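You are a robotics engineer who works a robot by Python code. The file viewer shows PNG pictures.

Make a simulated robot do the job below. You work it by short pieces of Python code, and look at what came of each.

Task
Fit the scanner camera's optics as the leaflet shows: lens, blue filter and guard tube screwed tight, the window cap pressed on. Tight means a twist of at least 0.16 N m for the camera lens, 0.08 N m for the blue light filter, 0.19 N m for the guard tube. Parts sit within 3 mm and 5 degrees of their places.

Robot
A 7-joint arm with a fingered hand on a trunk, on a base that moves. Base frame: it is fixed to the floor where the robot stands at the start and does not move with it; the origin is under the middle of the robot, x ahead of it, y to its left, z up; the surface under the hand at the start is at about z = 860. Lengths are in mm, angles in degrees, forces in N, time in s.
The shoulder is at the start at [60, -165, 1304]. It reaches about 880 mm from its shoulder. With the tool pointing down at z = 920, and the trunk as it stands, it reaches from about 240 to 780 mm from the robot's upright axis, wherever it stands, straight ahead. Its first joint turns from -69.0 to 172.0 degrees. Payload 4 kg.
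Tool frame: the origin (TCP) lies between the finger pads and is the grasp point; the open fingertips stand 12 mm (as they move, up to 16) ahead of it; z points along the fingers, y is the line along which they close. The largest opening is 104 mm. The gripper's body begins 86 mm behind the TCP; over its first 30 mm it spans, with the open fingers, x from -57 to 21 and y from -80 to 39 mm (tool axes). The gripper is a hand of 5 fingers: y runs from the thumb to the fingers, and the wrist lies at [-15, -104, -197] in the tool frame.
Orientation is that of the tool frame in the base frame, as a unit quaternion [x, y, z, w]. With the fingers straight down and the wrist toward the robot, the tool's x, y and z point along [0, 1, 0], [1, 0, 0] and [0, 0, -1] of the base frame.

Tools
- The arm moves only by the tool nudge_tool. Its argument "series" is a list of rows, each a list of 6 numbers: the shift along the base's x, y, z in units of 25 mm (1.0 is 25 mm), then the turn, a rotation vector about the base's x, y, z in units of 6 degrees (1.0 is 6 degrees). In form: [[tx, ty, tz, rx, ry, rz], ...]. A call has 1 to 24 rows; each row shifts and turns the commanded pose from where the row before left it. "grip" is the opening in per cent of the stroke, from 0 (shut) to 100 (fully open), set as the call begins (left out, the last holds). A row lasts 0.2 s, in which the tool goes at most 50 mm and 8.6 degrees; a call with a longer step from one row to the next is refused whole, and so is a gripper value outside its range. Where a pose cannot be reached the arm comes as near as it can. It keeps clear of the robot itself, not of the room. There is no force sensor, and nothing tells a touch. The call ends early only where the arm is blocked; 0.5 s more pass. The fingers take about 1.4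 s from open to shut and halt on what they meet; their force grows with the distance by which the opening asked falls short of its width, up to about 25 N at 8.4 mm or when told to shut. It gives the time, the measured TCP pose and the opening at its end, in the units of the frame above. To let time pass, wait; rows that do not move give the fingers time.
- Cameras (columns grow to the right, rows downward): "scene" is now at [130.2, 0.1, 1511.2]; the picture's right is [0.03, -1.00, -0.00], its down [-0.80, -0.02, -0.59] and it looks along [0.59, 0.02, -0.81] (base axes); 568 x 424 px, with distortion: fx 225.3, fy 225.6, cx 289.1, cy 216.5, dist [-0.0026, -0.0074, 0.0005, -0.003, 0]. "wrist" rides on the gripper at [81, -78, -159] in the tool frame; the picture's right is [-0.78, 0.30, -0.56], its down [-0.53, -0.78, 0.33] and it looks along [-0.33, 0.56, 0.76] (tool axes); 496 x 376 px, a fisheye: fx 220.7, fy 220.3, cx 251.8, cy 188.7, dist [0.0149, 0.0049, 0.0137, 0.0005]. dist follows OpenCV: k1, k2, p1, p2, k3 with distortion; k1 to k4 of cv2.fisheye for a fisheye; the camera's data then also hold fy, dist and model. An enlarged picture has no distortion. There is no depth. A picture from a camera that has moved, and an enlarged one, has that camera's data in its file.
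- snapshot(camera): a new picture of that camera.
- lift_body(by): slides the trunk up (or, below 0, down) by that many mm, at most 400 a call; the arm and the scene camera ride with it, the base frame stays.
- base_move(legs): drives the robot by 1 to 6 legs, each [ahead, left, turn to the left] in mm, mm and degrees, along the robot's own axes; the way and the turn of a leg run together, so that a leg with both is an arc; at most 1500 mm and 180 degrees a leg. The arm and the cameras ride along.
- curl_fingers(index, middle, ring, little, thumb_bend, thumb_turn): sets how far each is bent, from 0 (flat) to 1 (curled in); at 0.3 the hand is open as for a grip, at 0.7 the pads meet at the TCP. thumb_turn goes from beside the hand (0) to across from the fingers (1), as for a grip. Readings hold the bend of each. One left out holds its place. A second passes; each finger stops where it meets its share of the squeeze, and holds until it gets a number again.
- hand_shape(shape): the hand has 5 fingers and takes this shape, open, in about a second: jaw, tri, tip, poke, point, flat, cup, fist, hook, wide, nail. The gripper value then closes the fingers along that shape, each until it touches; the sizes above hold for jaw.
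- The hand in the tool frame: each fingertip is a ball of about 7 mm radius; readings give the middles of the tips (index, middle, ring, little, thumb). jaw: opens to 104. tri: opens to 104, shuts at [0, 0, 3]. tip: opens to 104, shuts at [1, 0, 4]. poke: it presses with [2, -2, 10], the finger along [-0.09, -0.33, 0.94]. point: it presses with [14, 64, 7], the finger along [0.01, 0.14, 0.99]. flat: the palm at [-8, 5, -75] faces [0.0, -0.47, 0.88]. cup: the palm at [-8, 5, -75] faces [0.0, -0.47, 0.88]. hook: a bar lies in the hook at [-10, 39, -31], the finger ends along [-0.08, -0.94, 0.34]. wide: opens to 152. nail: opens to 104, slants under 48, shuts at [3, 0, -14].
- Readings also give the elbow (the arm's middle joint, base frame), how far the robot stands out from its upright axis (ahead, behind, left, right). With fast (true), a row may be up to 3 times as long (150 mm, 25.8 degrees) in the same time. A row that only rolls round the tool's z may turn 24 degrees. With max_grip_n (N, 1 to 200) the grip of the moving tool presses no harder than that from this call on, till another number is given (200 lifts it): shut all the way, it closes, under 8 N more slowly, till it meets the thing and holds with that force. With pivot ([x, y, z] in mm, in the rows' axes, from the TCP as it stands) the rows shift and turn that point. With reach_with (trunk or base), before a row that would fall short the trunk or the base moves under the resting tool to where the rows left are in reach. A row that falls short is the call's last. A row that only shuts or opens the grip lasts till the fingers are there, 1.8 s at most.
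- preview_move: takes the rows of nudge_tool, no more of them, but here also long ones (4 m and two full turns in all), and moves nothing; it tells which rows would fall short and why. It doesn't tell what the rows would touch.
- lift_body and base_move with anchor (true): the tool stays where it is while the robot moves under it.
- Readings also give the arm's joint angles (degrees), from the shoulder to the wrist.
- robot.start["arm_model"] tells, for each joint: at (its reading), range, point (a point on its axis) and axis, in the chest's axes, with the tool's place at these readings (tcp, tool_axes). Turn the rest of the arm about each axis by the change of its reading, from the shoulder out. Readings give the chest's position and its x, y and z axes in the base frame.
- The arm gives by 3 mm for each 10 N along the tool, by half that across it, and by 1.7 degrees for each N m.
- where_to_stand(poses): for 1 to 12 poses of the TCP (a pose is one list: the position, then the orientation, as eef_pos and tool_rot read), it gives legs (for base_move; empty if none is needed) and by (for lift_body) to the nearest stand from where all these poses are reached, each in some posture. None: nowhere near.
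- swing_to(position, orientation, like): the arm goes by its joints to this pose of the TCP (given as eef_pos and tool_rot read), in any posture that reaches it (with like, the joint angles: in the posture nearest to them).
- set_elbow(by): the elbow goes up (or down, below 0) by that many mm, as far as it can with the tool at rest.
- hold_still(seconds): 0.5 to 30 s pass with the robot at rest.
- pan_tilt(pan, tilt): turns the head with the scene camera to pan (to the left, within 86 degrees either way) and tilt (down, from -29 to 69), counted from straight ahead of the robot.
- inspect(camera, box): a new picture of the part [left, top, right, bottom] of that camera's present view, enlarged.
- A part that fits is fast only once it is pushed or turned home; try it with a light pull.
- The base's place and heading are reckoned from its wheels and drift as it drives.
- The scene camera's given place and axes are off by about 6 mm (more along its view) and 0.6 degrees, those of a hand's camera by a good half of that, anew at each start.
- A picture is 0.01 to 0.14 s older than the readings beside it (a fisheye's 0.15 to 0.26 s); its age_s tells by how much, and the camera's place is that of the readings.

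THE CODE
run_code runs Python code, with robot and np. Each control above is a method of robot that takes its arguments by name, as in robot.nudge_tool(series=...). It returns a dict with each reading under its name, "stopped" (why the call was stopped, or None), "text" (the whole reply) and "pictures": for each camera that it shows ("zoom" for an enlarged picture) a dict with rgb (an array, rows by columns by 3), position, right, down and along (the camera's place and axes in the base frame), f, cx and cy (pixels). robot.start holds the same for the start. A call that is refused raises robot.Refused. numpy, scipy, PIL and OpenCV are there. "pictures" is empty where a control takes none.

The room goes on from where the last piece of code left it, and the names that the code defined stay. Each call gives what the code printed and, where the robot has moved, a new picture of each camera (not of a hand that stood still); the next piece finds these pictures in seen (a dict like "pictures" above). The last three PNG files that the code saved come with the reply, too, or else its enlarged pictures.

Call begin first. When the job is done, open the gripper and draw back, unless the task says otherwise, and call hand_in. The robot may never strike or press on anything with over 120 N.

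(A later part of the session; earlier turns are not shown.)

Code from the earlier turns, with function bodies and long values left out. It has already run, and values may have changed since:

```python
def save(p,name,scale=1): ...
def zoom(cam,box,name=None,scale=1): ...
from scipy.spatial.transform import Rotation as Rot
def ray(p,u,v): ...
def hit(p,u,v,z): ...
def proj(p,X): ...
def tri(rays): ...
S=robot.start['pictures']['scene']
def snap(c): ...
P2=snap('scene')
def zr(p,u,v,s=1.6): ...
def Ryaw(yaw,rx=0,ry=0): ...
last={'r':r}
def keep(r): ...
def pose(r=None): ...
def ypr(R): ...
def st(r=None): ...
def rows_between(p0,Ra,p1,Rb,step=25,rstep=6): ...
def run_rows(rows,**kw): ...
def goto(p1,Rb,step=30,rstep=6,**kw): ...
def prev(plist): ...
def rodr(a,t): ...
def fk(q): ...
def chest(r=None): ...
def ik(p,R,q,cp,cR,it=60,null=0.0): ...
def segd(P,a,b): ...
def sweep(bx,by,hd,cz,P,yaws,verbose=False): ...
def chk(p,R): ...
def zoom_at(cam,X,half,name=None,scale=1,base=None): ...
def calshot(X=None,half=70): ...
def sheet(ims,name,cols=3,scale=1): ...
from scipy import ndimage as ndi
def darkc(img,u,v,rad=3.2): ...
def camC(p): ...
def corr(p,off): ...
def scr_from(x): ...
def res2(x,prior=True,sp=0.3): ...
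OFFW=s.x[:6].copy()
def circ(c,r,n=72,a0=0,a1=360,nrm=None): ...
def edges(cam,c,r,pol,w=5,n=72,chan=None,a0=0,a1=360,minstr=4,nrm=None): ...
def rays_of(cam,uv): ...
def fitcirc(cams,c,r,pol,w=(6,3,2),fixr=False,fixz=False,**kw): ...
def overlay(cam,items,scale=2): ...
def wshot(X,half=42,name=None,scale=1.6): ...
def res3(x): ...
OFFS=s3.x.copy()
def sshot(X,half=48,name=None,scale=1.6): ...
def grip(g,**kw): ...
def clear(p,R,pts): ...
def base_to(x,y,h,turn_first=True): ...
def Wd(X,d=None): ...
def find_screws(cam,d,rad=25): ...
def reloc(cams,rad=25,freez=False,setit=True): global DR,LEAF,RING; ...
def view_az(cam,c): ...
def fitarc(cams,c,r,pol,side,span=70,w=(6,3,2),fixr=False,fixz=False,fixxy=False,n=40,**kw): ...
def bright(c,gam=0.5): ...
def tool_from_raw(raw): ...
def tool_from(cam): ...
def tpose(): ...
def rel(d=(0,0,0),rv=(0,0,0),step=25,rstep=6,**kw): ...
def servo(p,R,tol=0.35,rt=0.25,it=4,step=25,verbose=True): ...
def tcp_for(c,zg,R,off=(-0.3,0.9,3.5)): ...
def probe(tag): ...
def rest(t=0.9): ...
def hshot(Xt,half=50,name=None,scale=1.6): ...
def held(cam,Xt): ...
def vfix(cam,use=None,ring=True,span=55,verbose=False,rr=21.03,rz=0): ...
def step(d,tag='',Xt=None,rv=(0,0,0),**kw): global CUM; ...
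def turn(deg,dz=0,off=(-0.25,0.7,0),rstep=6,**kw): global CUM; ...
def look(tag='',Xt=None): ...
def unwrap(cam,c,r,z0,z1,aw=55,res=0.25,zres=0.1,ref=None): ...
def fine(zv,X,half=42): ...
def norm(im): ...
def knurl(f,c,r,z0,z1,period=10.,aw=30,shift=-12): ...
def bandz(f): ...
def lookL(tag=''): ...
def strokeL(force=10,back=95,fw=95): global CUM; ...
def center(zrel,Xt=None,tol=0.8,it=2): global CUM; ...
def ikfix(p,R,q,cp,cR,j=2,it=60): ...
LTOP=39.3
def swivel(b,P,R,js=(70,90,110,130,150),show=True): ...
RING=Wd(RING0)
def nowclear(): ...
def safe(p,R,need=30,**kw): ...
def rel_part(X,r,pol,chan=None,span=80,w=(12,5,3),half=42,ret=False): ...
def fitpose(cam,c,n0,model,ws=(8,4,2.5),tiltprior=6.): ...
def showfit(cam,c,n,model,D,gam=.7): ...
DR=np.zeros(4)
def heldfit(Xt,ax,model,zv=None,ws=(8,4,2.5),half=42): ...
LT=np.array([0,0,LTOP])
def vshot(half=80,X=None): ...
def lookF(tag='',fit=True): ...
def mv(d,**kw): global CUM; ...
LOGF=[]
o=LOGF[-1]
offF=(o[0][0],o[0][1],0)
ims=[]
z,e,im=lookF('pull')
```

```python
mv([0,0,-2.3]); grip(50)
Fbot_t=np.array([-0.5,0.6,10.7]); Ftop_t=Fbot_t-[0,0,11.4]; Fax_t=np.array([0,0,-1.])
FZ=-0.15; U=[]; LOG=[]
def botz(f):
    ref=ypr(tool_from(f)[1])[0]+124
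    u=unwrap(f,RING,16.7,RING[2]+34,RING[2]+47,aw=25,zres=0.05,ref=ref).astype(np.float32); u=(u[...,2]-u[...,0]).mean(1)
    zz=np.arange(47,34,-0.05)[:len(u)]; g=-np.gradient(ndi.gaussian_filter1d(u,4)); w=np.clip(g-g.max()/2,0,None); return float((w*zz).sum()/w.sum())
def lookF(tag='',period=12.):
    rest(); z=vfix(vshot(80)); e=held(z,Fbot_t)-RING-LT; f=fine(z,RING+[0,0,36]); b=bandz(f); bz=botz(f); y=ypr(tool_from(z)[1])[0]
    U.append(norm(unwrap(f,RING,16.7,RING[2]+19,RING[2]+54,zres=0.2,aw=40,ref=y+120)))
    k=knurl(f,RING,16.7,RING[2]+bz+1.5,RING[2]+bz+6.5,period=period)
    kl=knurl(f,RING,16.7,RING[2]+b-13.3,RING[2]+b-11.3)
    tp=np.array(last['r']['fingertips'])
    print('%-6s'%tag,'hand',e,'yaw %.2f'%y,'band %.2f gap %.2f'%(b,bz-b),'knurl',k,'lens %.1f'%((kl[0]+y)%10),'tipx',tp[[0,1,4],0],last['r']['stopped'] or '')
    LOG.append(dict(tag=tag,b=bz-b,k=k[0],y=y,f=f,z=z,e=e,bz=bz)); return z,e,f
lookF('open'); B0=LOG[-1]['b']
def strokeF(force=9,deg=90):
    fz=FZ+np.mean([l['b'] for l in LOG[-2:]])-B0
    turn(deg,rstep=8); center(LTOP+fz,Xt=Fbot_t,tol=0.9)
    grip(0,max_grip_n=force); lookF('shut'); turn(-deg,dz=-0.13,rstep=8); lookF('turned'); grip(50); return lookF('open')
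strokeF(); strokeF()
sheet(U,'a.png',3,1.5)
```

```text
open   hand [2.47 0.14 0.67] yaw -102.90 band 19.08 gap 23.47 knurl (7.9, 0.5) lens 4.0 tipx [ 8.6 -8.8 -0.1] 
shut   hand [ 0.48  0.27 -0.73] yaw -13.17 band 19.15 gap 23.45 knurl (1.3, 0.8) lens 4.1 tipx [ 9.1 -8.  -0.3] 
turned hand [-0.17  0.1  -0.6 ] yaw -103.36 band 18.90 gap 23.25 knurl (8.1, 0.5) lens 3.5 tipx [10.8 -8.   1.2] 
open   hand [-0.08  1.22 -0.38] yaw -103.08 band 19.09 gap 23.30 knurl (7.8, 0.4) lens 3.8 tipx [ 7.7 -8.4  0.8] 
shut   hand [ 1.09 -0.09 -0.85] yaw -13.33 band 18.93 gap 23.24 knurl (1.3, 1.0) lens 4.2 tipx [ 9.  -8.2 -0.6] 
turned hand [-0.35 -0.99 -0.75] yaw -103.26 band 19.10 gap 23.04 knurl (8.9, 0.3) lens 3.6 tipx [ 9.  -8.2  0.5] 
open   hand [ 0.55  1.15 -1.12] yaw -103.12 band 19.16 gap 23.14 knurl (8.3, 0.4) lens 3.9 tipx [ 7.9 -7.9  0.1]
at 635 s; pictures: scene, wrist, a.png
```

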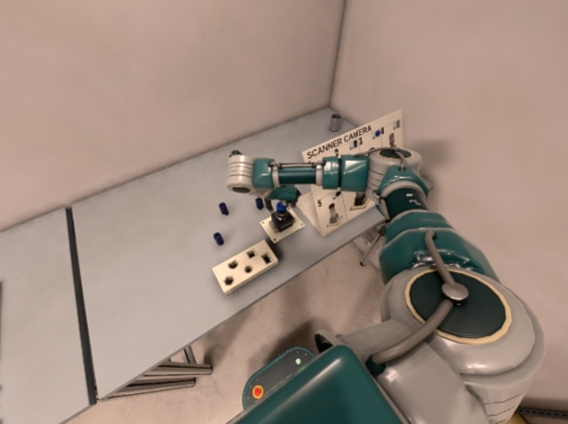

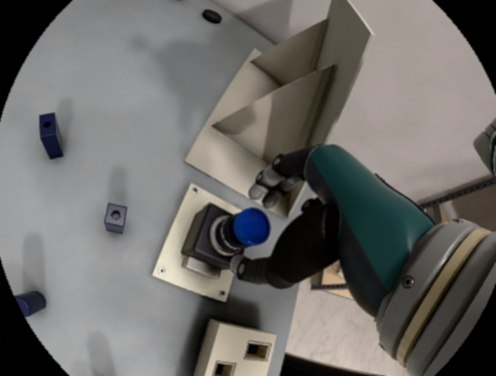

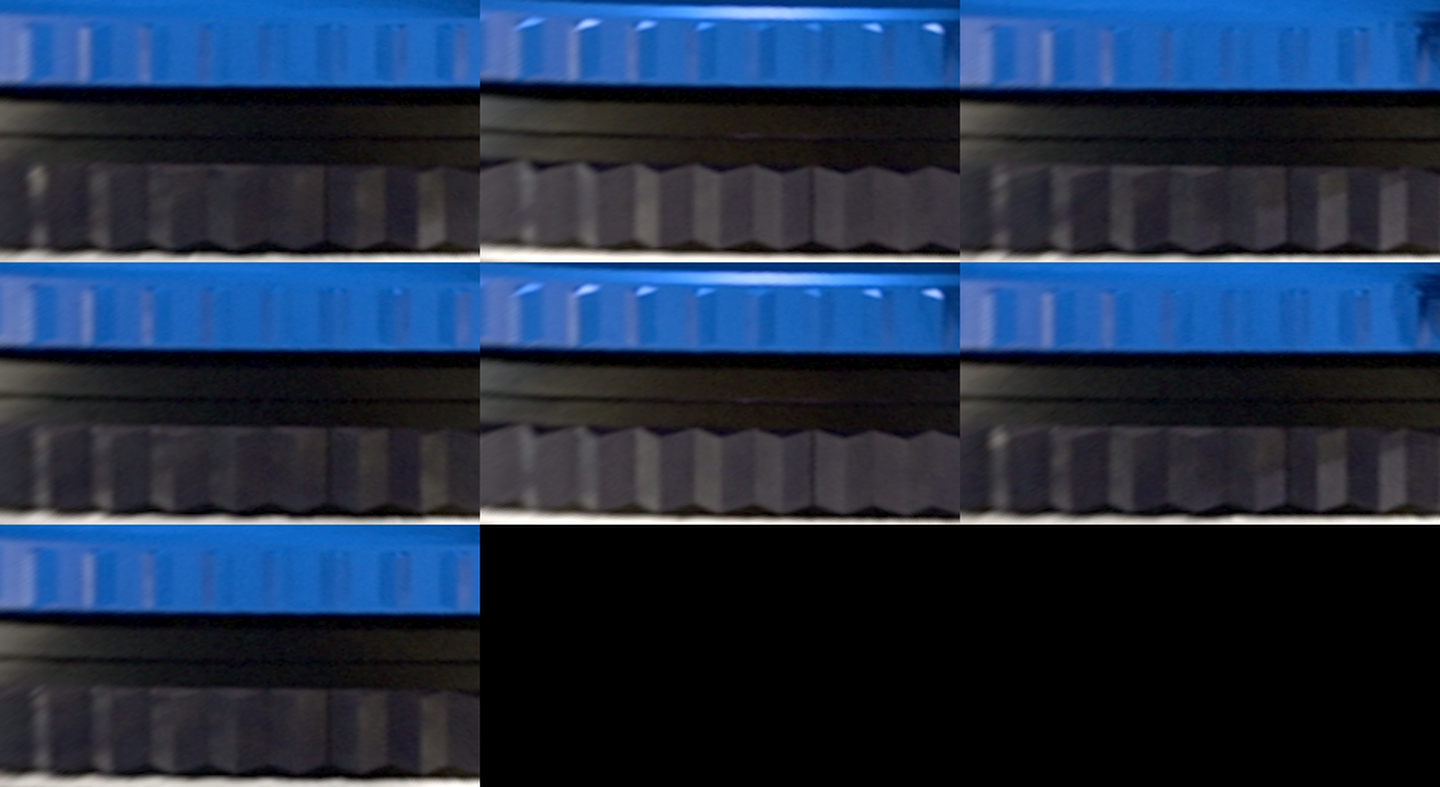

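```python
lookF.__defaults__=('',10.)
turn(0.1)
def runF(n):
    global U
    U=[]
    for i in range(n):
        strokeF(deg=95); db=LOG[-1]['b']-LOG[-4]['b']; print('--> sank %.2f'%db)
        if db>-0.08 or last['r']['stopped']: break
    sheet(U[-9:],'a.png',3,1.2)
runF(7)
```

```text
shut   hand [-0.31 -0.11 -0.65] yaw -7.87 band 18.96 gap 23.06 knurl (5.7, 2.4) lens 4.1 tipx [ 7.8 -8.8 -0.3] 
turned hand [-0.23  0.84 -0.28] yaw -103.04 band 19.07 gap 22.87 knurl (4.6, 1.2) lens 3.5 tipx [ 7.1 -8.8  1.6] 
open   hand [-0.05  1.4  -0.02] yaw -102.97 band 19.04 gap 22.93 knurl (4.5, 1.2) lens 3.6 tipx [ 8.3 -8.8 -0.7] 
--> sank -0.21
shut   hand [ 0.55 -0.12 -0.22] yaw -7.97 band 19.14 gap 22.88 knurl (1.2, 2.0) lens 3.7 tipx [  8.2 -10.    0.3] 
turned hand [-0.51 -0.41 -0.54] yaw -103.07 band 19.19 gap 22.71 knurl (3.0, 1.1) lens 3.6 tipx [ 8.8 -9.2  1. ] 
open   hand [-0.56  0.77 -0.71] yaw -102.74 band 19.05 gap 22.77 knurl (3.2, 1.0) lens 4.0 tipx [ 9.1 -7.4  0.4] 
--> sank -0.16
shut   hand [ 0.37  0.18 -0.92] yaw -7.95 band 18.83 gap 22.64 knurl (9.7, 2.1) lens 3.9 tipx [ 9.4 -8.9  0.8] 
turned hand [ 0.05 -0.21 -0.32] yaw -103.12 band 19.14 gap 22.48 knurl (0.7, 1.1) lens 3.9 tipx [ 8.8 -7.4  1.8] 
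open   hand [0.76 0.68 0.1 ] yaw -102.81 band 19.05 gap 22.55 knurl (0.4, 1.0) lens 4.0 tipx [ 9.3 -8.2  0.4] 
--> sank -0.22
shut   hand [ 0.85  0.4  -1.07] yaw -8.05 band 19.14 gap 22.51 knurl (7.2, 2.0) lens 4.1 tipx [ 9.8 -8.4  0.1] 
turned hand [-0.36 -0.6  -1.1 ] yaw -103.13 band 19.19 gap 22.34 knurl (3.9, 1.0) lens 3.9 tipx [ 9.6 -7.7  1.9] 
open   hand [ 0.23  0.01 -1.38] yaw -102.85 band 19.02 gap 22.33 knurl (2.8, 1.0) lens 3.5 tipx [ 9.4 -7.4 -0.2] 
--> sank -0.21
shut   hand [ 0.19  0.15 -2.01] yaw -7.77 band 18.96 gap 22.27 knurl (10.0, 2.3) lens 3.8 tipx [ 9.2 -9.   0.3] 
turned hand [-0.28  0.31 -1.63] yaw -103.24 band 19.13 gap 22.12 knurl (7.8, 1.0) lens 3.7 tipx [ 9.5 -9.   1.2] 
open   hand [-0.12  0.42 -1.79] yaw -103.03 band 18.94 gap 22.13 knurl (6.7, 1.1) lens 3.2 tipx [ 8.9 -8.   0.4] 
--> sank -0.21
shut   hand [ 0.3   0.14 -1.42] yaw -8.07 band 18.84 gap 22.09 knurl (4.4, 2.4) lens 3.9 tipx [  9.2 -10.2  -0.2] 
turned hand [ 0.16  0.08 -1.71] yaw -102.78 band 19.16 gap 21.96 knurl (5.2, 1.0) lens 3.9 tipx [  9.2 -10.2  -0.9] 
open   hand [ 0.27  0.37 -2.34] yaw -102.81 band 19.08 gap 21.97 knurl (4.7, 1.0) lens 3.4 tipx [ 9.2 -9.3 -0.5] 
--> sank -0.15
shut   hand [ 0.21  0.4  -1.37] yaw -8.04 band 18.82 gap 21.88 knurl (2.2, 2.0) lens 3.9 tipx [10.4 -8.8 -0.6] 
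turned hand [-0.57  0.02 -1.42] yaw -103.34 band 19.07 gap 21.75 knurl (2.6, 1.2) lens 3.6 tipx [10.4 -9.2  1.4] 
open   hand [-0.84  1.47 -1.29] yaw -103.01 band 19.02 gap 21.77 knurl (0.8, 0.9) lens 3.4 tipx [ 9.  -9.   0.2] 
--> sank -0.20
at 732 s; pictures: scene, wrist, a.png
```

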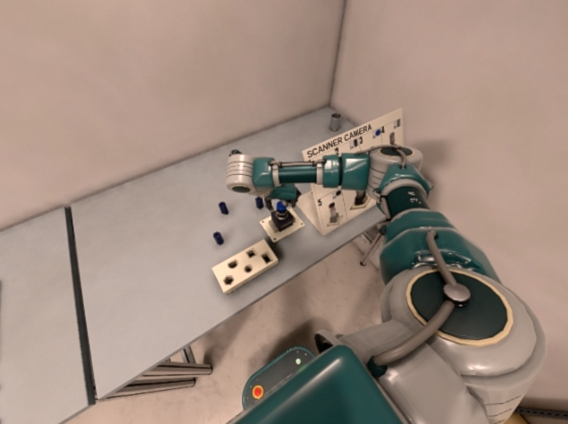

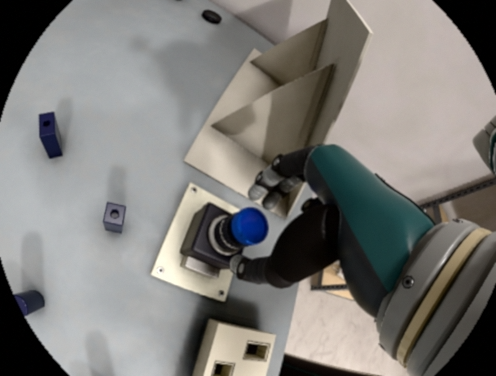

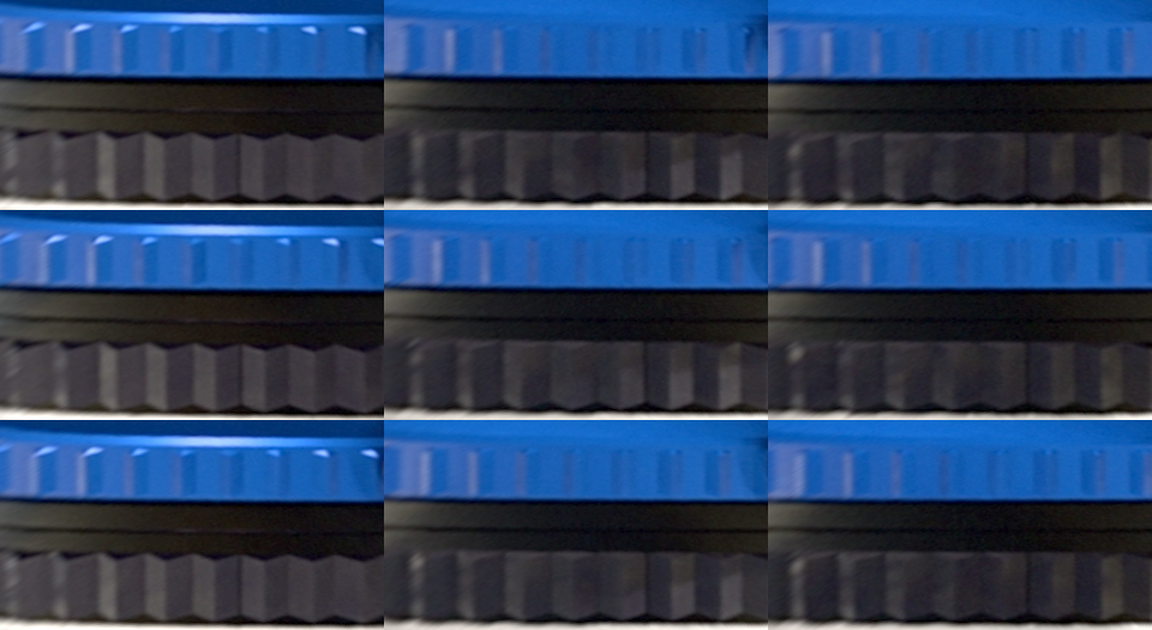

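```python
runF(7)
```

```text
shut   hand [ 0.28 -0.13 -1.93] yaw -8.13 band 18.94 gap 21.69 knurl (8.3, 2.3) lens 3.9 tipx [ 9.7 -9.4  1. ] 
turned hand [ 0.   -0.51 -2.66] yaw -102.89 band 19.06 gap 21.49 knurl (8.7, 1.0) lens 3.3 tipx [ 9.7 -9.3  1. ] 
open   hand [ 0.75 -0.23 -2.87] yaw -102.79 band 19.06 gap 21.58 knurl (8.8, 1.1) lens 3.7 tipx [ 9.6 -9.8  0.3] 
--> sank -0.18
shut   hand [ 0.27  0.25 -2.34] yaw -7.86 band 18.94 gap 21.50 knurl (6.1, 2.1) lens 3.9 tipx [ 9.3 -8.3  0.3] 
turned hand [ 0.26 -0.38 -1.7 ] yaw -102.96 band 19.09 gap 21.44 knurl (2.1, 1.0) lens 3.5 tipx [ 9.3 -8.3  1.5] 
open   hand [ 0.45  0.43 -1.45] yaw -102.97 band 19.04 gap 21.47 knurl (2.1, 1.1) lens 3.7 tipx [ 8.9 -8.2  0.5] 
--> sank -0.11
shut   hand [-0.18  0.08 -1.62] yaw -7.84 band 18.84 gap 21.36 knurl (9.4, 2.0) lens 4.0 tipx [ 8.6 -8.9  0.3] 
turned hand [-0.18 -0.25 -2.52] yaw -102.93 band 19.10 gap 21.46 knurl (2.3, 1.1) lens 3.8 tipx [ 9.7 -8.4  1. ] 
open   hand [ 0.26 -0.53 -2.29] yaw -103.05 band 19.09 gap 21.47 knurl (2.4, 1.1) lens 3.8 tipx [ 8.9 -9.   0.7] 
--> sank 0.00
at 775 s; pictures: scene, wrist, a.png
```

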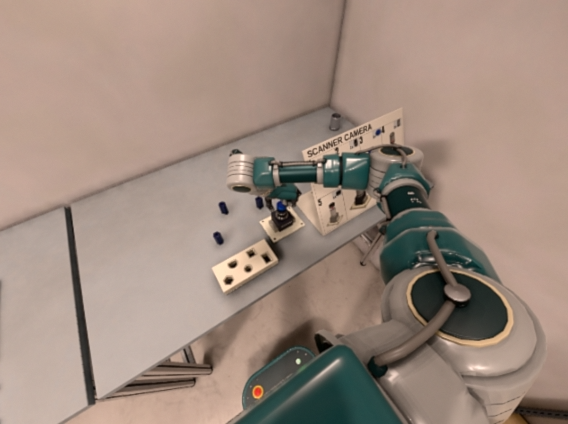

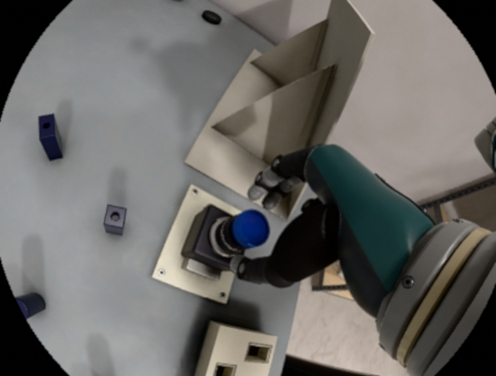

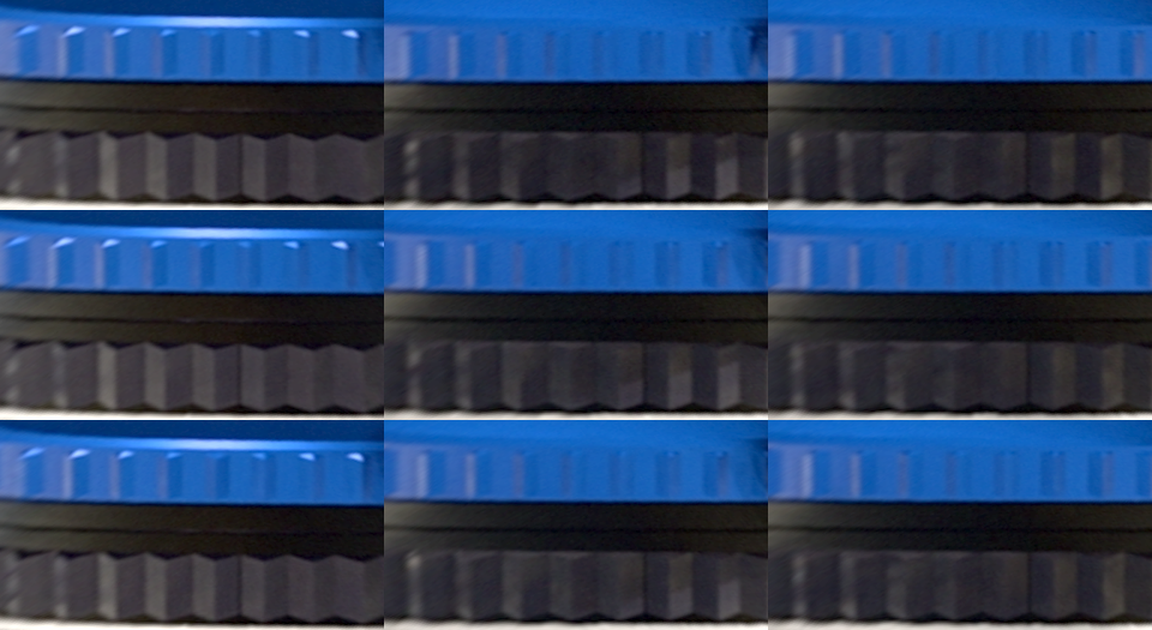

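```python
U=[]; fz=FZ+21.47-B0
turn(20,rstep=8); center(LTOP+fz,Xt=Fbot_t,tol=0.7,it=3); lookF('open'); n0=len(LOG)-1; y0=LOG[-1]['y']
grip(0,max_grip_n=14); lookF('shut'); tot=0
for k in range(5):
    turn(-4,rstep=2); tot+=4; lookF('t-%d'%tot); lag=LOG[-1]['y']-(y0-tot); print('   lag %.2f -> %.2f Nm'%(lag,lag/1.7))
    if lag>0.6 or abs(last['r']['fingertips'][4][0])>4: break
grip(50); lookF('open')
print([(l['tag'],round(float((l['k']+l['y'])%10),1)) for l in LOG[n0:]])
sheet([norm(unwrap(l['f'],RING,16.7,RING[2]+19,RING[2]+50,zres=0.5,aw=45,ref=-94+125)) for l in LOG[n0:]],'a.png',1,2.2)
```

```text
open   hand [-0.12  0.56 -1.84] yaw -82.92 band 19.13 gap 21.44 knurl (2.4, 1.2) lens 5.0 tipx [ 8.9 -9.   0.7] 
shut   hand [ 0.03 -0.1  -2.03] yaw -82.93 band 19.12 gap 21.42 knurl (2.0, 1.1) lens 4.9 tipx [10.2 -8.5  0.1] 
t-4    hand [ 0.36 -0.5  -2.12] yaw -86.62 band 19.01 gap 21.41 knurl (5.6, 1.2) lens 4.8 tipx [10.1 -8.5 -1.2] 
   lag 0.30 -> 0.18 Nm
t-8    hand [ 0.32 -0.73 -2.02] yaw -90.55 band 18.94 gap 21.41 knurl (9.8, 1.4) lens 4.6 tipx [10.1 -8.5 -1.2] 
   lag 0.37 -> 0.22 Nm
t-12   hand [ 1.57 -0.93 -1.74] yaw -94.67 band 19.14 gap 21.49 knurl (3.6, 1.3) lens 4.0 tipx [10.3 -8.5  0.9] 
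   lag 0.26 -> 0.15 Nm
t-16   hand [ 2.29 -0.58 -1.87] yaw -98.89 band 19.06 gap 21.49 knurl (7.9, 1.0) lens 3.8 tipx [10.3 -8.7  0. ] 
   lag 0.03 -> 0.02 Nm
t-20   hand [ 1.71 -0.91 -1.94] yaw -102.82 band 19.09 gap 21.46 knurl (1.8, 1.1) lens 3.5 tipx [10.3 -8.8 -1.1] 
   lag 0.10 -> 0.06 Nm
open   hand [ 0.26  0.01 -1.46] yaw -103.04 band 19.01 gap 21.47 knurl (2.6, 1.0) lens 3.9 tipx [ 7.6 -9.5 -0.2] 
[('open', 9.5), ('shut', 9.1), ('t-4', 9.0), ('t-8', 9.3), ('t-12', 8.9), ('t-16', 9.0), ('t-20', 9.0), ('open', 9.6)]
at 795 s; pictures: scene, wrist, a.png
```

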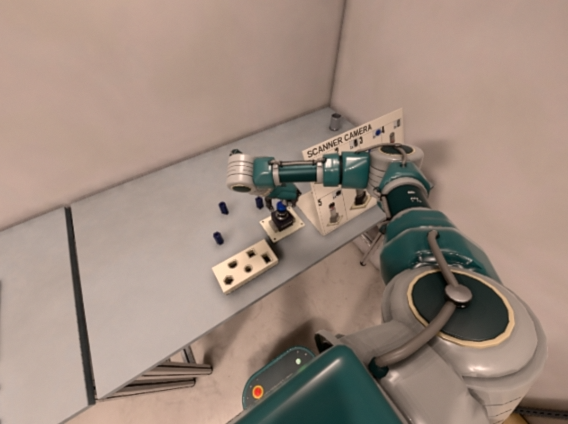

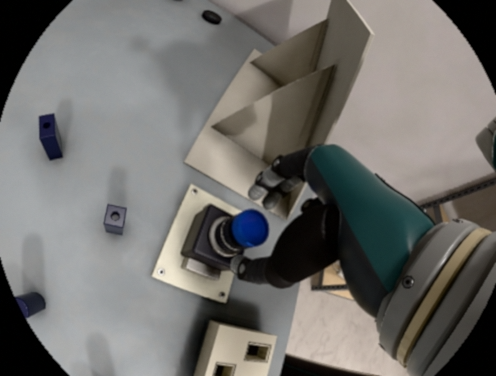

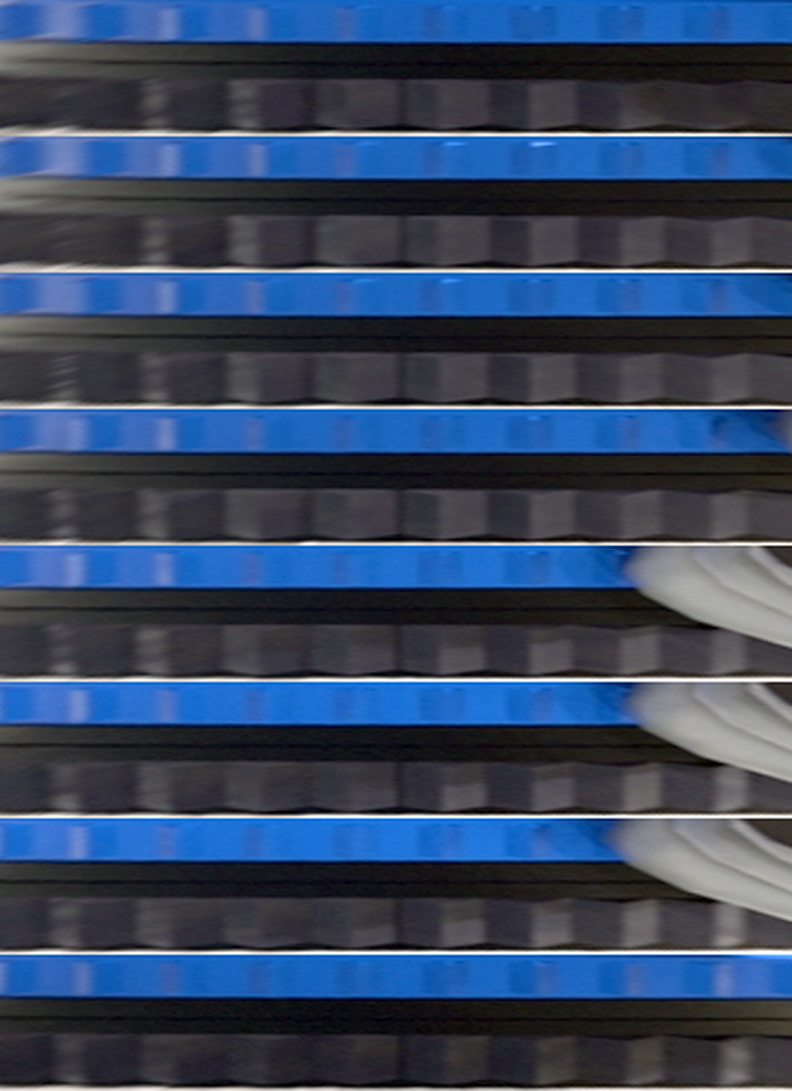

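```python
rel([0,0,45],step=15); safe([385,335,1100],Ryaw(-85)); safe([470,340,1220],Ryaw(-45)); keep(robot.pan_tilt(pan=-40,tilt=45)); rest()
Sx=corr(snap('scene'),OFFS); save(Sx,'b.png',2)
zt=wshot([590,-260,890],45,'a.png')
Sc=corr(S,OFFS); save(Sc,'c.png',2)
```

```text
t 797.0 pos [ 385.9  334.9 1099.4] yaw,leanx,leany [-84.73   0.24  -0.22] w 52.5 stopped None J [92.0, 46.7, -101.6, 112.4, 63.2, -108.8, 138.6] elbow [164.8, 191.2, 1357.0]
   clear ('fing', 67)
t 799.0 pos [ 470.3  340.3 1219.6] yaw,leanx,leany [-45.44  -0.26   0.02] w 52.6 stopped None J [107.5, 47.8, -99.0, 105.1, 65.3, -92.0, 90.7] elbow [150.6, 191.7, 1408.0]
   clear ('fing', 136)
at 801 s; pictures: scene, wrist, b.png, a.png, c.png
```

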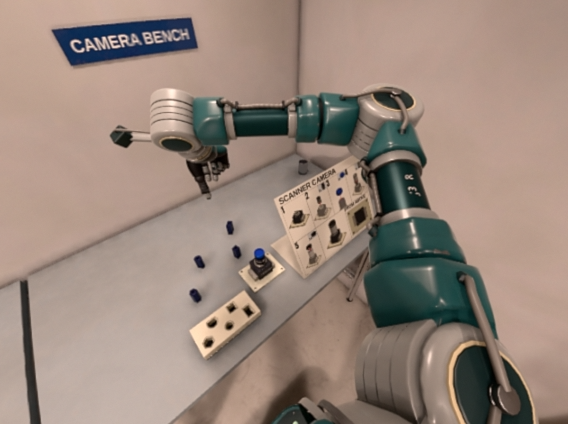

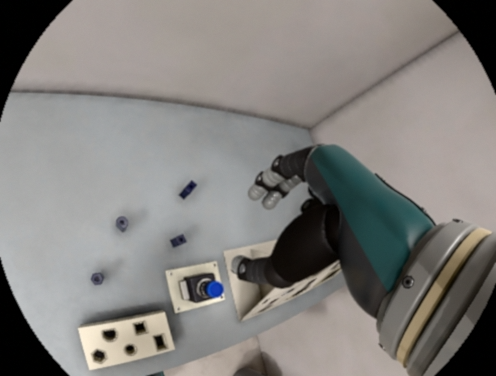

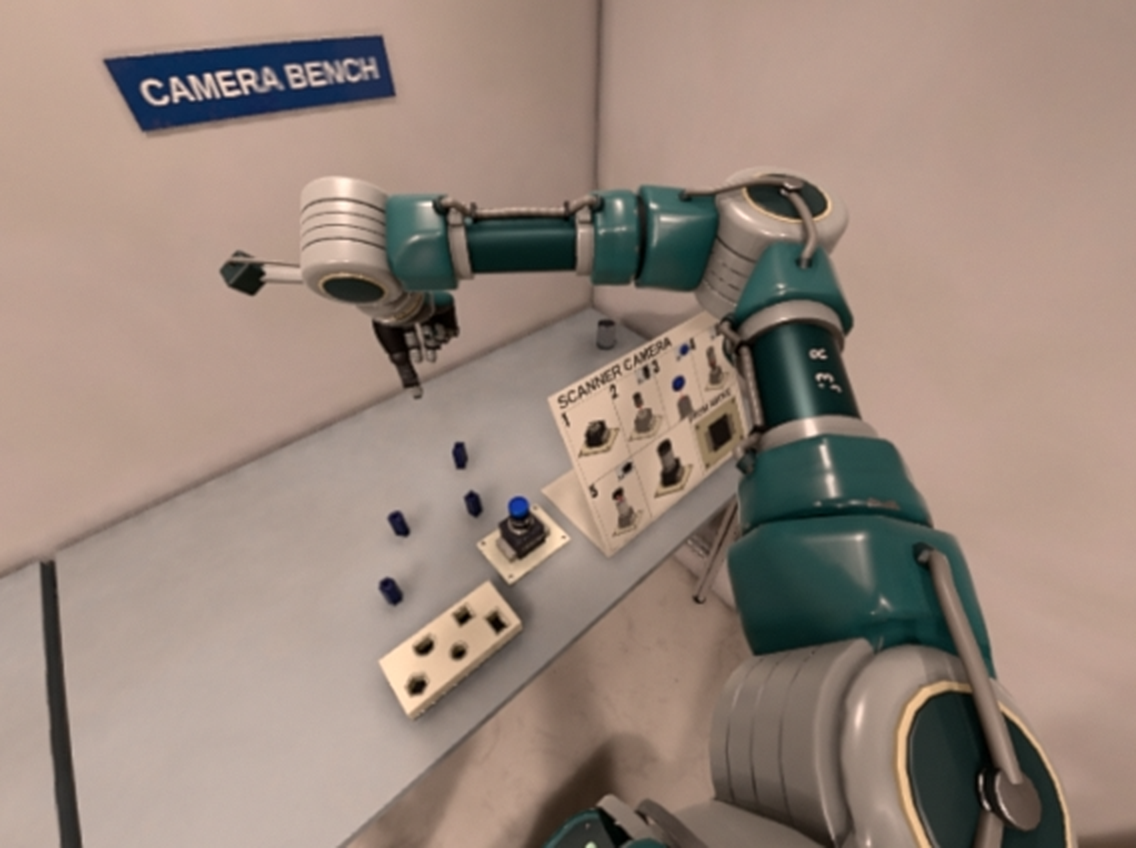

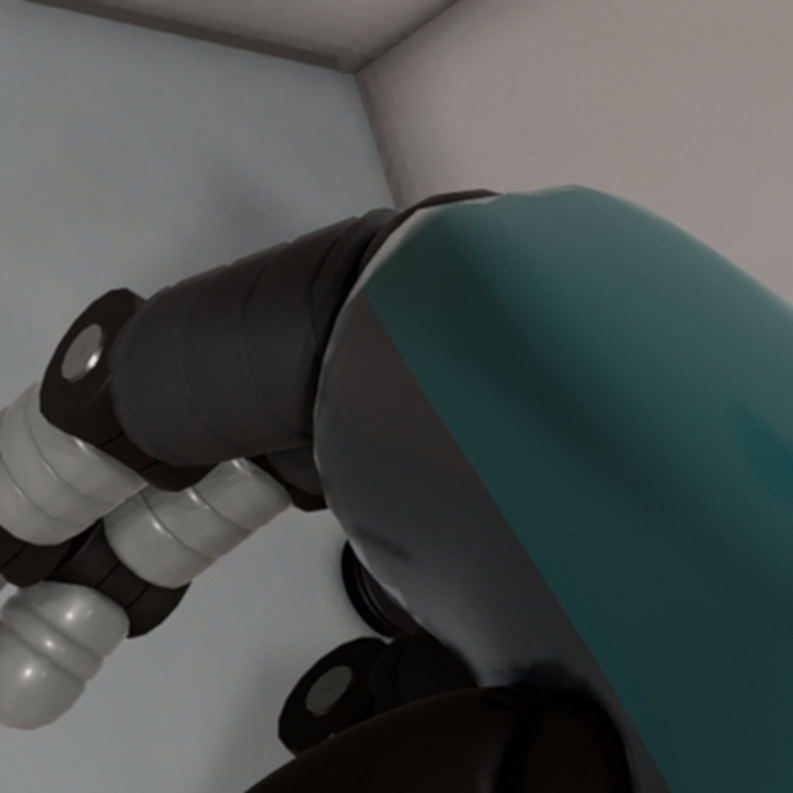

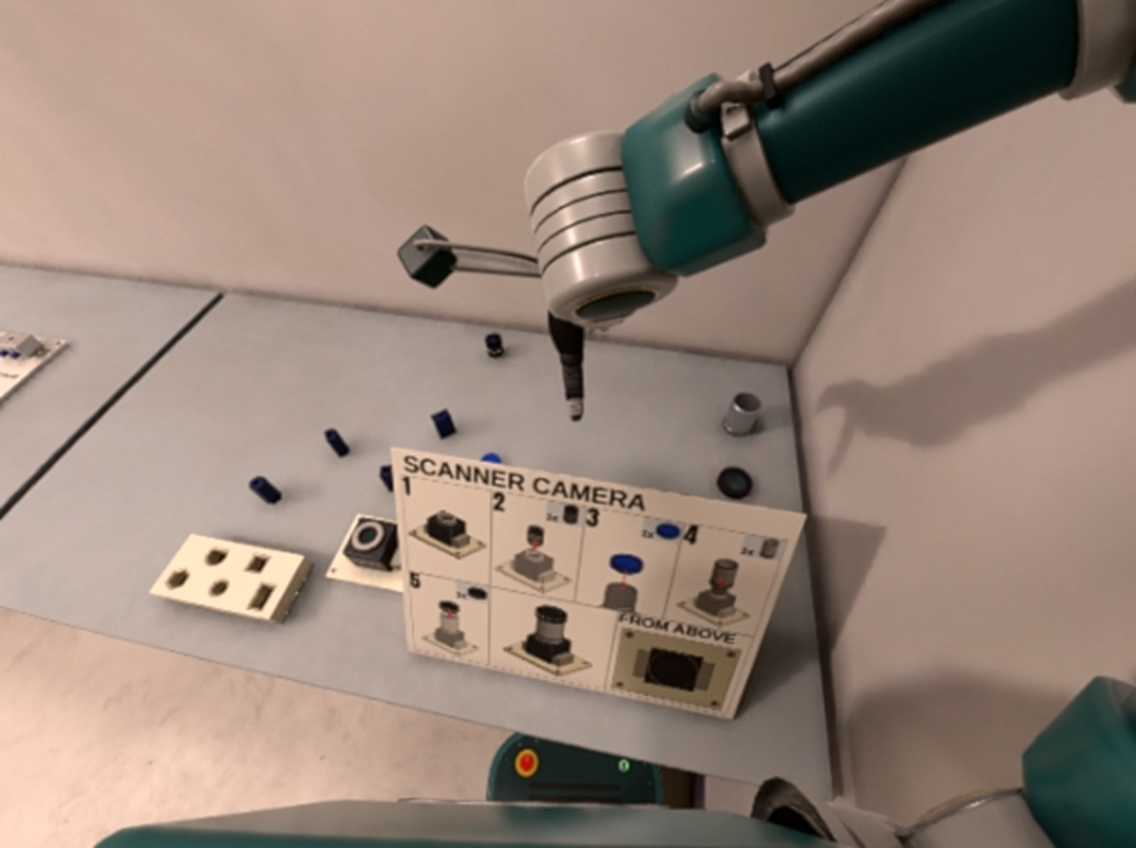

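```python
Wx=corr(seen['wrist'],OFFW)
def flat(r):
    o,d=r; o=o.copy();d=d.copy(); o[2]=0;d[2]=0; return o,d/np.linalg.norm(d)
def tri2(rs):
    A=np.zeros((2,2));b=np.zeros(2)
    for o,d in map(flat,rs):
        M=np.eye(2)-np.outer(d[:2],d[:2]);A+=M;b+=M@o[:2]
    return np.linalg.solve(A,b)
print('corner',tri2([ray(Sc,453.5,78),ray(Sx,299.5,30)]),tri2([ray(Sc,453.5,78),ray(Wx,458,32)]))
print('table corner',hit(Sc,393,182.5,862),hit(Sx,296,153,862),'right edge',hit(Sc,417,398,862))
print('tube top',tri([ray(Sc,372.5,201),ray(Sx,303,161)]),'tube base',hit(Sc,369,211,862))
print('cap',hit(Sc,367,240.5,872),'start-frame cam',hit(Sc,184.5,267.5,928.5))
print('leg',hit(Sx,349,300,0),'wall foot',hit(Sx,368,305,0),hit(Sx,345,278,0),hit(Sx,567,417,0))
print('leafTR',tri([ray(Sc,403,257),ray(corr(P2,OFFS),222,252)]),'leafTL',tri([ray(Sc,196,224),ray(Sx,274,199)]),'leafBR',hit(Sc,367,359,864))
```

```text
corner [ 792.05 -431.27] [ 792.02 -431.25]
table corner [ 792.33 -412.77  862.  ] [ 788.   -421.02  862.  ] right edge [ 103.67 -298.57  862.  ]
tube top (array([ 627.26, -273.93,  937.68]), [1.1201578372265426, 1.1201578372264145]) tube base [ 642.23 -286.65  862.  ]
cap [ 510.61 -252.66  872.  ] start-frame cam [378.38 290.73 928.5 ]
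leg [ 152.01 -261.92    0.  ] wall foot [  30.11 -315.05    0.  ] [ 261.93 -397.3     0.  ] [-1111.24  -427.34     0.  ]
leafTR (array([ 316.44, -208.42, 1138.78]), [2.0428807068145947, 2.0428807068146027]) leafTL (array([ 391.32,  197.35, 1124.48]), [0.44894350523148785, 0.4489435052317197]) leafBR [ 178.35 -195.86  864.  ]
at 801 s; pictures: none, as the robot has not moved
```

```python
TL=np.array([390,203,1131.]);TR=np.array([320,-212,1134.]);BL=np.array([238,226,862.]);BR=BL+(TR-TL)*[1,1,0]
LEAF0=np.array([BL+(BR-BL)*a+((TL+(TR-TL)*a)-(BL+(BR-BL)*a))*b for a in np.linspace(0,1,40) for b in np.linspace(0,1,25)])
# ribs behind the leaflet
for a in (0.17,0.83):
    b0=BL+(BR-BL)*a; t0=b0+(TL-BL)*0.8; f0=b0+np.array([175,-29,0])
    LEAF0=np.vstack([LEAF0,[f0+(t0-f0)*s for s in np.linspace(0,1,20)]])
LEAF=Wd(LEAF0)
def walld(X):
    c=Wd([792,-431,0]); a=np.radians(-9.5+DR[2]); X=np.atleast_2d(X)-c
    return min((X@[-np.sin(a),np.cos(a),0]).min(),(-X@[np.cos(a),np.sin(a),0]).min())
def clear(p,R,pts):
    p=np.array(p,float); W_=lambda v:p+R@np.array(v,float)
    return dict(upper=segd(LEAF,pts[1],pts[3])-70,fore=segd(LEAF,pts[3],pts[5])-50,wrist=segd(LEAF,pts[5],W_([-15,-30,-100]))-50,cam=segd(LEAF,W_([81,-78,-159]),W_([0,-90,-180]))-28,
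      fing=min(segd(LEAF,W_([x,45,0]),W_([x,25,-90])) for x in (10,-35))-14,thumb=segd(LEAF,W_([0,-45,0]),W_([0,-50,-90]))-15,
      welbow=walld(pts[3])-80,wshoulder=walld(pts[1])-90,wwrist=walld(pts[5])-65,wcam=walld(W_([81,-78,-159]))-28,whand=walld([W_([x,y,z_]) for x in (24,-58) for y,z_ in ((55,0),(55,-60),(-68,-50))]))
TUBE=np.array([633,-278,925.]); CAP=np.array([511,-253,873.])
def search(P,yaws):
    res_=[]
    for bx,by in [(-25,70),(-12,150),(5,250),(22,350)]:
      for hd in (-50,-30,-10,10,30):
        for cz in (1300,1400):
          for y in yaws:
            for c,m,q,el,k in swivel((bx,by,hd,cz),P,Ryaw(y),js=(60,80,100,120,140),show=False):
                if m>10: res_.append((round(c),round(m),(bx,by,hd,cz),y,q.round(0).tolist(),el.round(0).tolist(),k))
    res_.sort(key=lambda t:-t[0]); return res_
RT=search(TUBE-[0,0,15],(-30,-60,-90,-120))
for t in RT[:14]: print(t)
RC=search(CAP,(-60,-90,-115,-135))
print()
for t in RC[:14]: print(t)
```

```text
(64, 31, (-12, 150, 30, 1300), -90, [80.0, 80.0, -116.0, 66.0, 66.0, -71.0, 120.0], [350.0, -212.0, 1279.0], 'whand')
(64, 35, (-12, 150, 30, 1400), -90, [60.0, 68.0, -112.0, 50.0, 73.0, -58.0, 122.0], [380.0, -167.0, 1322.0], 'whand')
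(64, 49, (5, 250, 30, 1300), -90, [60.0, 84.0, -98.0, 54.0, 69.0, -62.0, 107.0], [345.0, -130.0, 1270.0], 'whand')
(64, 24, (5, 250, 30, 1300), -90, [80.0, 83.0, -123.0, 54.0, 73.0, -60.0, 108.0], [352.0, -125.0, 1280.0], 'whand')
(64, 13, (5, 250, 30, 1400), -90, [60.0, 65.0, -134.0, 33.0, 103.0, -43.0, 104.0], [398.0, -62.0, 1312.0], 'whand')
(63, 32, (-12, 150, 10, 1400), -90, [60.0, 41.0, -91.0, 34.0, 54.0, -68.0, 111.0], [339.0, -164.0, 1266.0], 'upper')
(57, 41, (-12, 150, 30, 1300), -90, [60.0, 81.0, -91.0, 66.0, 61.0, -74.0, 118.0], [341.0, -218.0, 1263.0], 'welbow')
(56, 36, (-25, 70, 10, 1400), -90, [60.0, 35.0, -87.0, 38.0, 49.0, -75.0, 117.0], [338.0, -216.0, 1258.0], 'upper')
(54, 43, (-25, 70, 30, 1400), -90, [60.0, 64.0, -104.0, 55.0, 66.0, -67.0, 128.0], [378.0, -228.0, 1313.0], 'welbow')
(54, 39, (5, 250, 10, 1400), -30, [60.0, 60.0, -108.0, 42.0, 85.0, -17.0, 42.0], [295.0, -154.0, 1303.0], 'whand')
(54, 40, (5, 250, 30, 1300), -30, [60.0, 96.0, -107.0, 64.0, 83.0, -18.0, 48.0], [292.0, -165.0, 1303.0], 'whand')
(54, 24, (5, 250, 30, 1300), -30, [80.0, 97.0, -123.0, 64.0, 80.0, -20.0, 47.0], [284.0, -169.0, 1294.0], 'whand')
(52, 35, (-12, 150, 10, 1300), -90, [80.0, 51.0, -112.0, 55.0, 65.0, -74.0, 116.0], [336.0, -212.0, 1254.0], 'upper')
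(52, 28, (-12, 150, 30, 1400), -30, [60.0, 81.0, -119.0, 65.0, 41.0, -18.0, 102.0], [335.0, -223.0, 1357.0], 'welbow')

(73, 16, (-12, 150, 30, 1400), -135, [60.0, 68.0, -121.0, 57.0, 97.0, -69.0, 156.0], [376.0, -173.0, 1322.0], 'whand')
(72, 19, (-12, 150, 30, 1400), -115, [60.0, 73.0, -119.0, 68.0, 79.0, -64.0, 153.0], [363.0, -191.0, 1334.0], 'whand')
(72, 16, (5, 250, 30, 1400), -115, [60.0, 75.0, -131.0, 58.0, 91.0, -52.0, 140.0], [371.0, -101.0, 1337.0], 'whand')
(68, 17, (5, 250, 30, 1400), -90, [60.0, 81.0, -130.0, 69.0, 64.0, -42.0, 141.0], [350.0, -124.0, 1355.0], 'fore')
(66, 23, (-12, 150, 30, 1400), -90, [60.0, 78.0, -121.0, 79.0, 58.0, -57.0, 149.0], [346.0, -210.0, 1347.0], 'welbow')
(65, 18, (5, 250, 30, 1300), -135, [80.0, 86.0, -129.0, 64.0, 89.0, -76.0, 146.0], [335.0, -138.0, 1282.0], 'fore')
(61, 26, (5, 250, 30, 1300), -135, [60.0, 87.0, -107.0, 64.0, 87.0, -77.0, 146.0], [331.0, -141.0, 1277.0], 'fore')
(58, 19, (-12, 150, 10, 1400), -135, [60.0, 46.0, -103.0, 46.0, 79.0, -82.0, 153.0], [325.0, -189.0, 1271.0], 'fore')
(58, 25, (22, 350, 30, 1300), -135, [60.0, 83.0, -122.0, 43.0, 103.0, -67.0, 127.0], [358.0, -32.0, 1264.0], 'fore')
(57, 31, (5, 250, 10, 1400), -135, [60.0, 47.0, -114.0, 33.0, 90.0, -74.0, 139.0], [335.0, -99.0, 1272.0], 'fore')
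(52, 25, (-12, 150, 10, 1400), -115, [60.0, 51.0, -104.0, 59.0, 66.0, -78.0, 147.0], [310.0, -215.0, 1282.0], 'fore')
(52, 12, (-12, 150, 30, 1300), -135, [80.0, 82.0, -123.0, 74.0, 86.0, -82.0, 160.0], [337.0, -223.0, 1279.0], 'welbow')
(52, 33, (5, 250, 30, 1300), -115, [60.0, 92.0, -107.0, 75.0, 74.0, -70.0, 139.0], [310.0, -155.0, 1292.0], 'fore')
(51, 36, (5, 250, 10, 1400), -115, [60.0, 56.0, -110.0, 51.0, 72.0, -68.0, 136.0], [310.0, -136.0, 1292.0], 'fore')
at 801 s; pictures: none, as the robot has not moved
```

```python
keep(robot.lift_body(by=55)); keep(robot.pan_tilt(pan=-85,tilt=55)); rest(); Sb=corr(snap('scene'),OFFS); save(Sb,'a.png',2); Wb=corr(snap('wrist'),OFFW)
for z_ in (0,300,400): print(z_,hit(Wb,262,368,z_))
```

```text
0 [-636.26 -209.68    0.  ]
300 [-403.57  -70.47  300.  ]
400 [-326.    -24.06  400.  ]
at 805 s; pictures: scene, wrist, a.png
```

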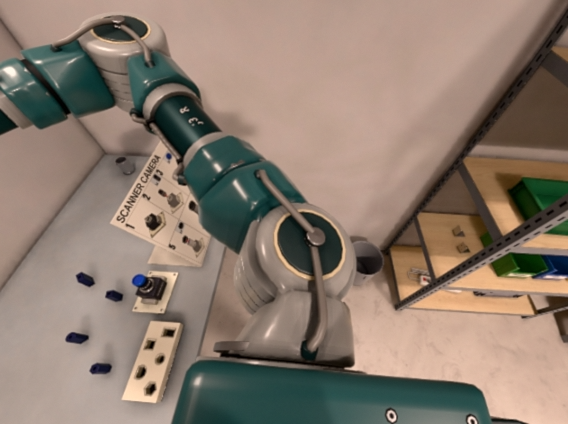

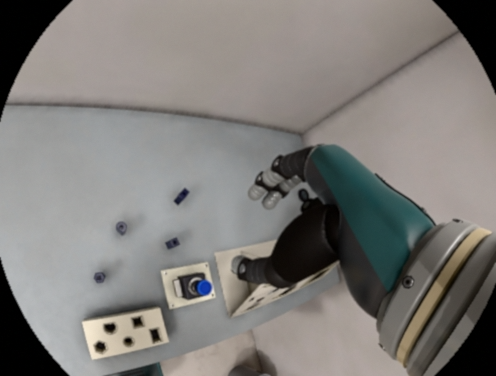

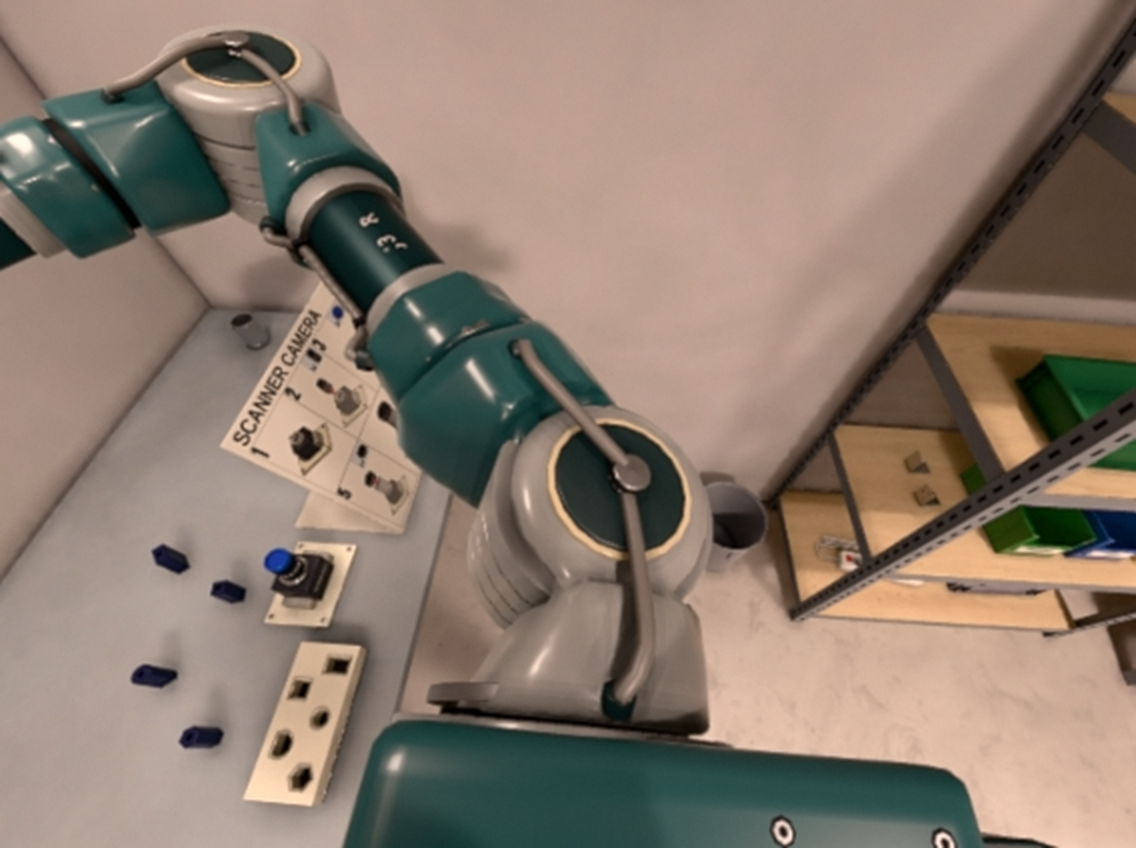

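```python
print('bin base front',hit(Sb,358,286,0),'rim',hit(Sb,382,262,330),hit(Sb,368,275,330),'shelf leg',hit(Sb,397,309,0))
d1=np.linalg.norm(hit(Sb,368,275,330)[:2]-[0,215]); d2=np.linalg.norm(hit(Sb,358,286,0)[:2]-[0,215]); print(d1,d2)
if min(d1,d2)>360:
    base_to(0,215,30); keep(robot.pan_tilt(pan=-55,tilt=55)); rest(); st(); print(nowclear())
```

```text
bin base front [-576.67   93.46    0.  ] rim [-648.54   59.09  330.  ] [-539.4   130.36  330.  ] shelf leg [-800.56  272.52    0.  ]
546.0027533225575 589.3434999291594
[6.5, 224.6, 32.4] None
t 812.5 pos [ 604.5  365.7 1275. ] yaw,leanx,leany [-2.75 -0.33 -0.15] w 52.6 stopped None J [108.3, 48.0, -100.0, 105.2, 65.8, -91.2, 90.4] elbow [465.2, 37.5, 1467.0]
('upper', 234)
at 812 s; pictures: scene, wrist
```

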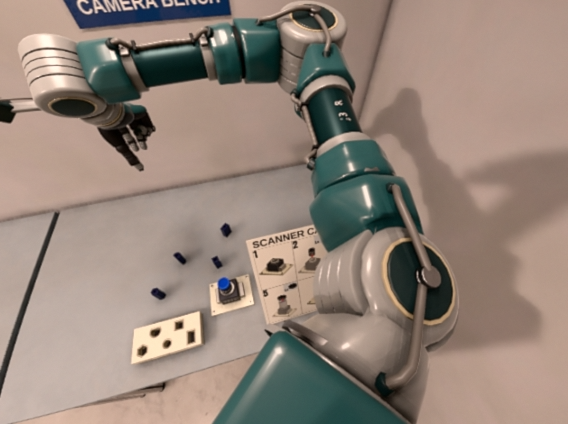

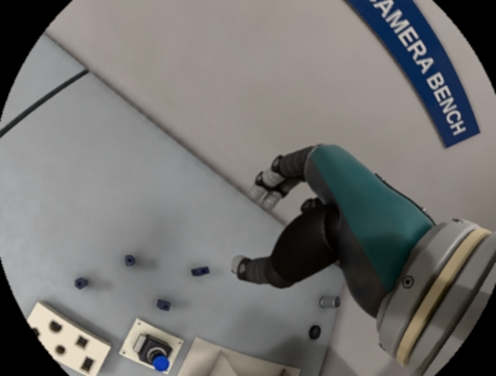

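```python
z=sshot([376,295,890],name='b.png'); reloc([z],rad=55); TUBEc=Wd(TUBE); CAPc=Wd(CAP); print(TUBEc,CAPc)
def chkpath(pl):
    cp,cR=chest(); p0,Ra=pose(); q=np.array(last['r']['joint angles'])
    for p,R in pl:
        rv=Rot.from_matrix(R@Ra.T).as_rotvec(); w=(1e9,'')
        for s_ in np.linspace(0,1,9):
            pp=p0+(np.array(p)-p0)*s_; RR=Rot.from_rotvec(rv*s_).as_matrix()@Ra; q,e,pts=ik(pp,RR,q,cp,cR); c=clear(pp,RR,pts); k=min(c,key=c.get); w=min(w,(round(c[k]),k))
        print(np.array(p),w,round(e,1),q.round(0),pts[3].round(0)); p0,Ra=np.array(p,float),R
chkpath([([640,100,1200],Ryaw(-40)),([640,-100,1120],Ryaw(-70)),([610,-200,1050],Ryaw(-90)),(TUBEc+[0,0,60],Ryaw(-90)),(TUBEc-[0,0,15],Ryaw(-90))])
```

```text
reloc [ 5.26 11.13  1.14 -0.  ] [('s1', [-0.1, -0.0]), ('s2', [0.2, -0.1]), ('s3', [-0.2, 0.1]), ('s4', [0.2, -0.0])]
[ 649.61 -261.66  925.  ] [ 527.14 -239.09  873.  ]
[ 640  100 1200] (146, 'welbow') 0.0 [ 106.   80. -107.  111.   56.  -96.  102.] [ 388. -121. 1410.]
[ 640 -100 1120] (86, 'welbow') 0.0 [ 100.   94. -113.   97.   52.  -89.  110.] [ 324. -172. 1385.]
[ 610 -200 1050] (79, 'welbow') 0.0 [  95.   95. -120.   84.   58.  -81.  121.] [ 316. -177. 1382.]
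[ 649.61 -261.66  985.  ] (62, 'whand') 0.0 [  84.   81. -130.   57.   75.  -59.  114.] [ 378. -130. 1373.]
[ 649.61 -261.66  910.  ] (62, 'whand') 0.0 [  65.   69. -131.   42.   91.  -47.  113.] [ 410.  -85. 1325.]
at 812 s; pictures: b.png
```

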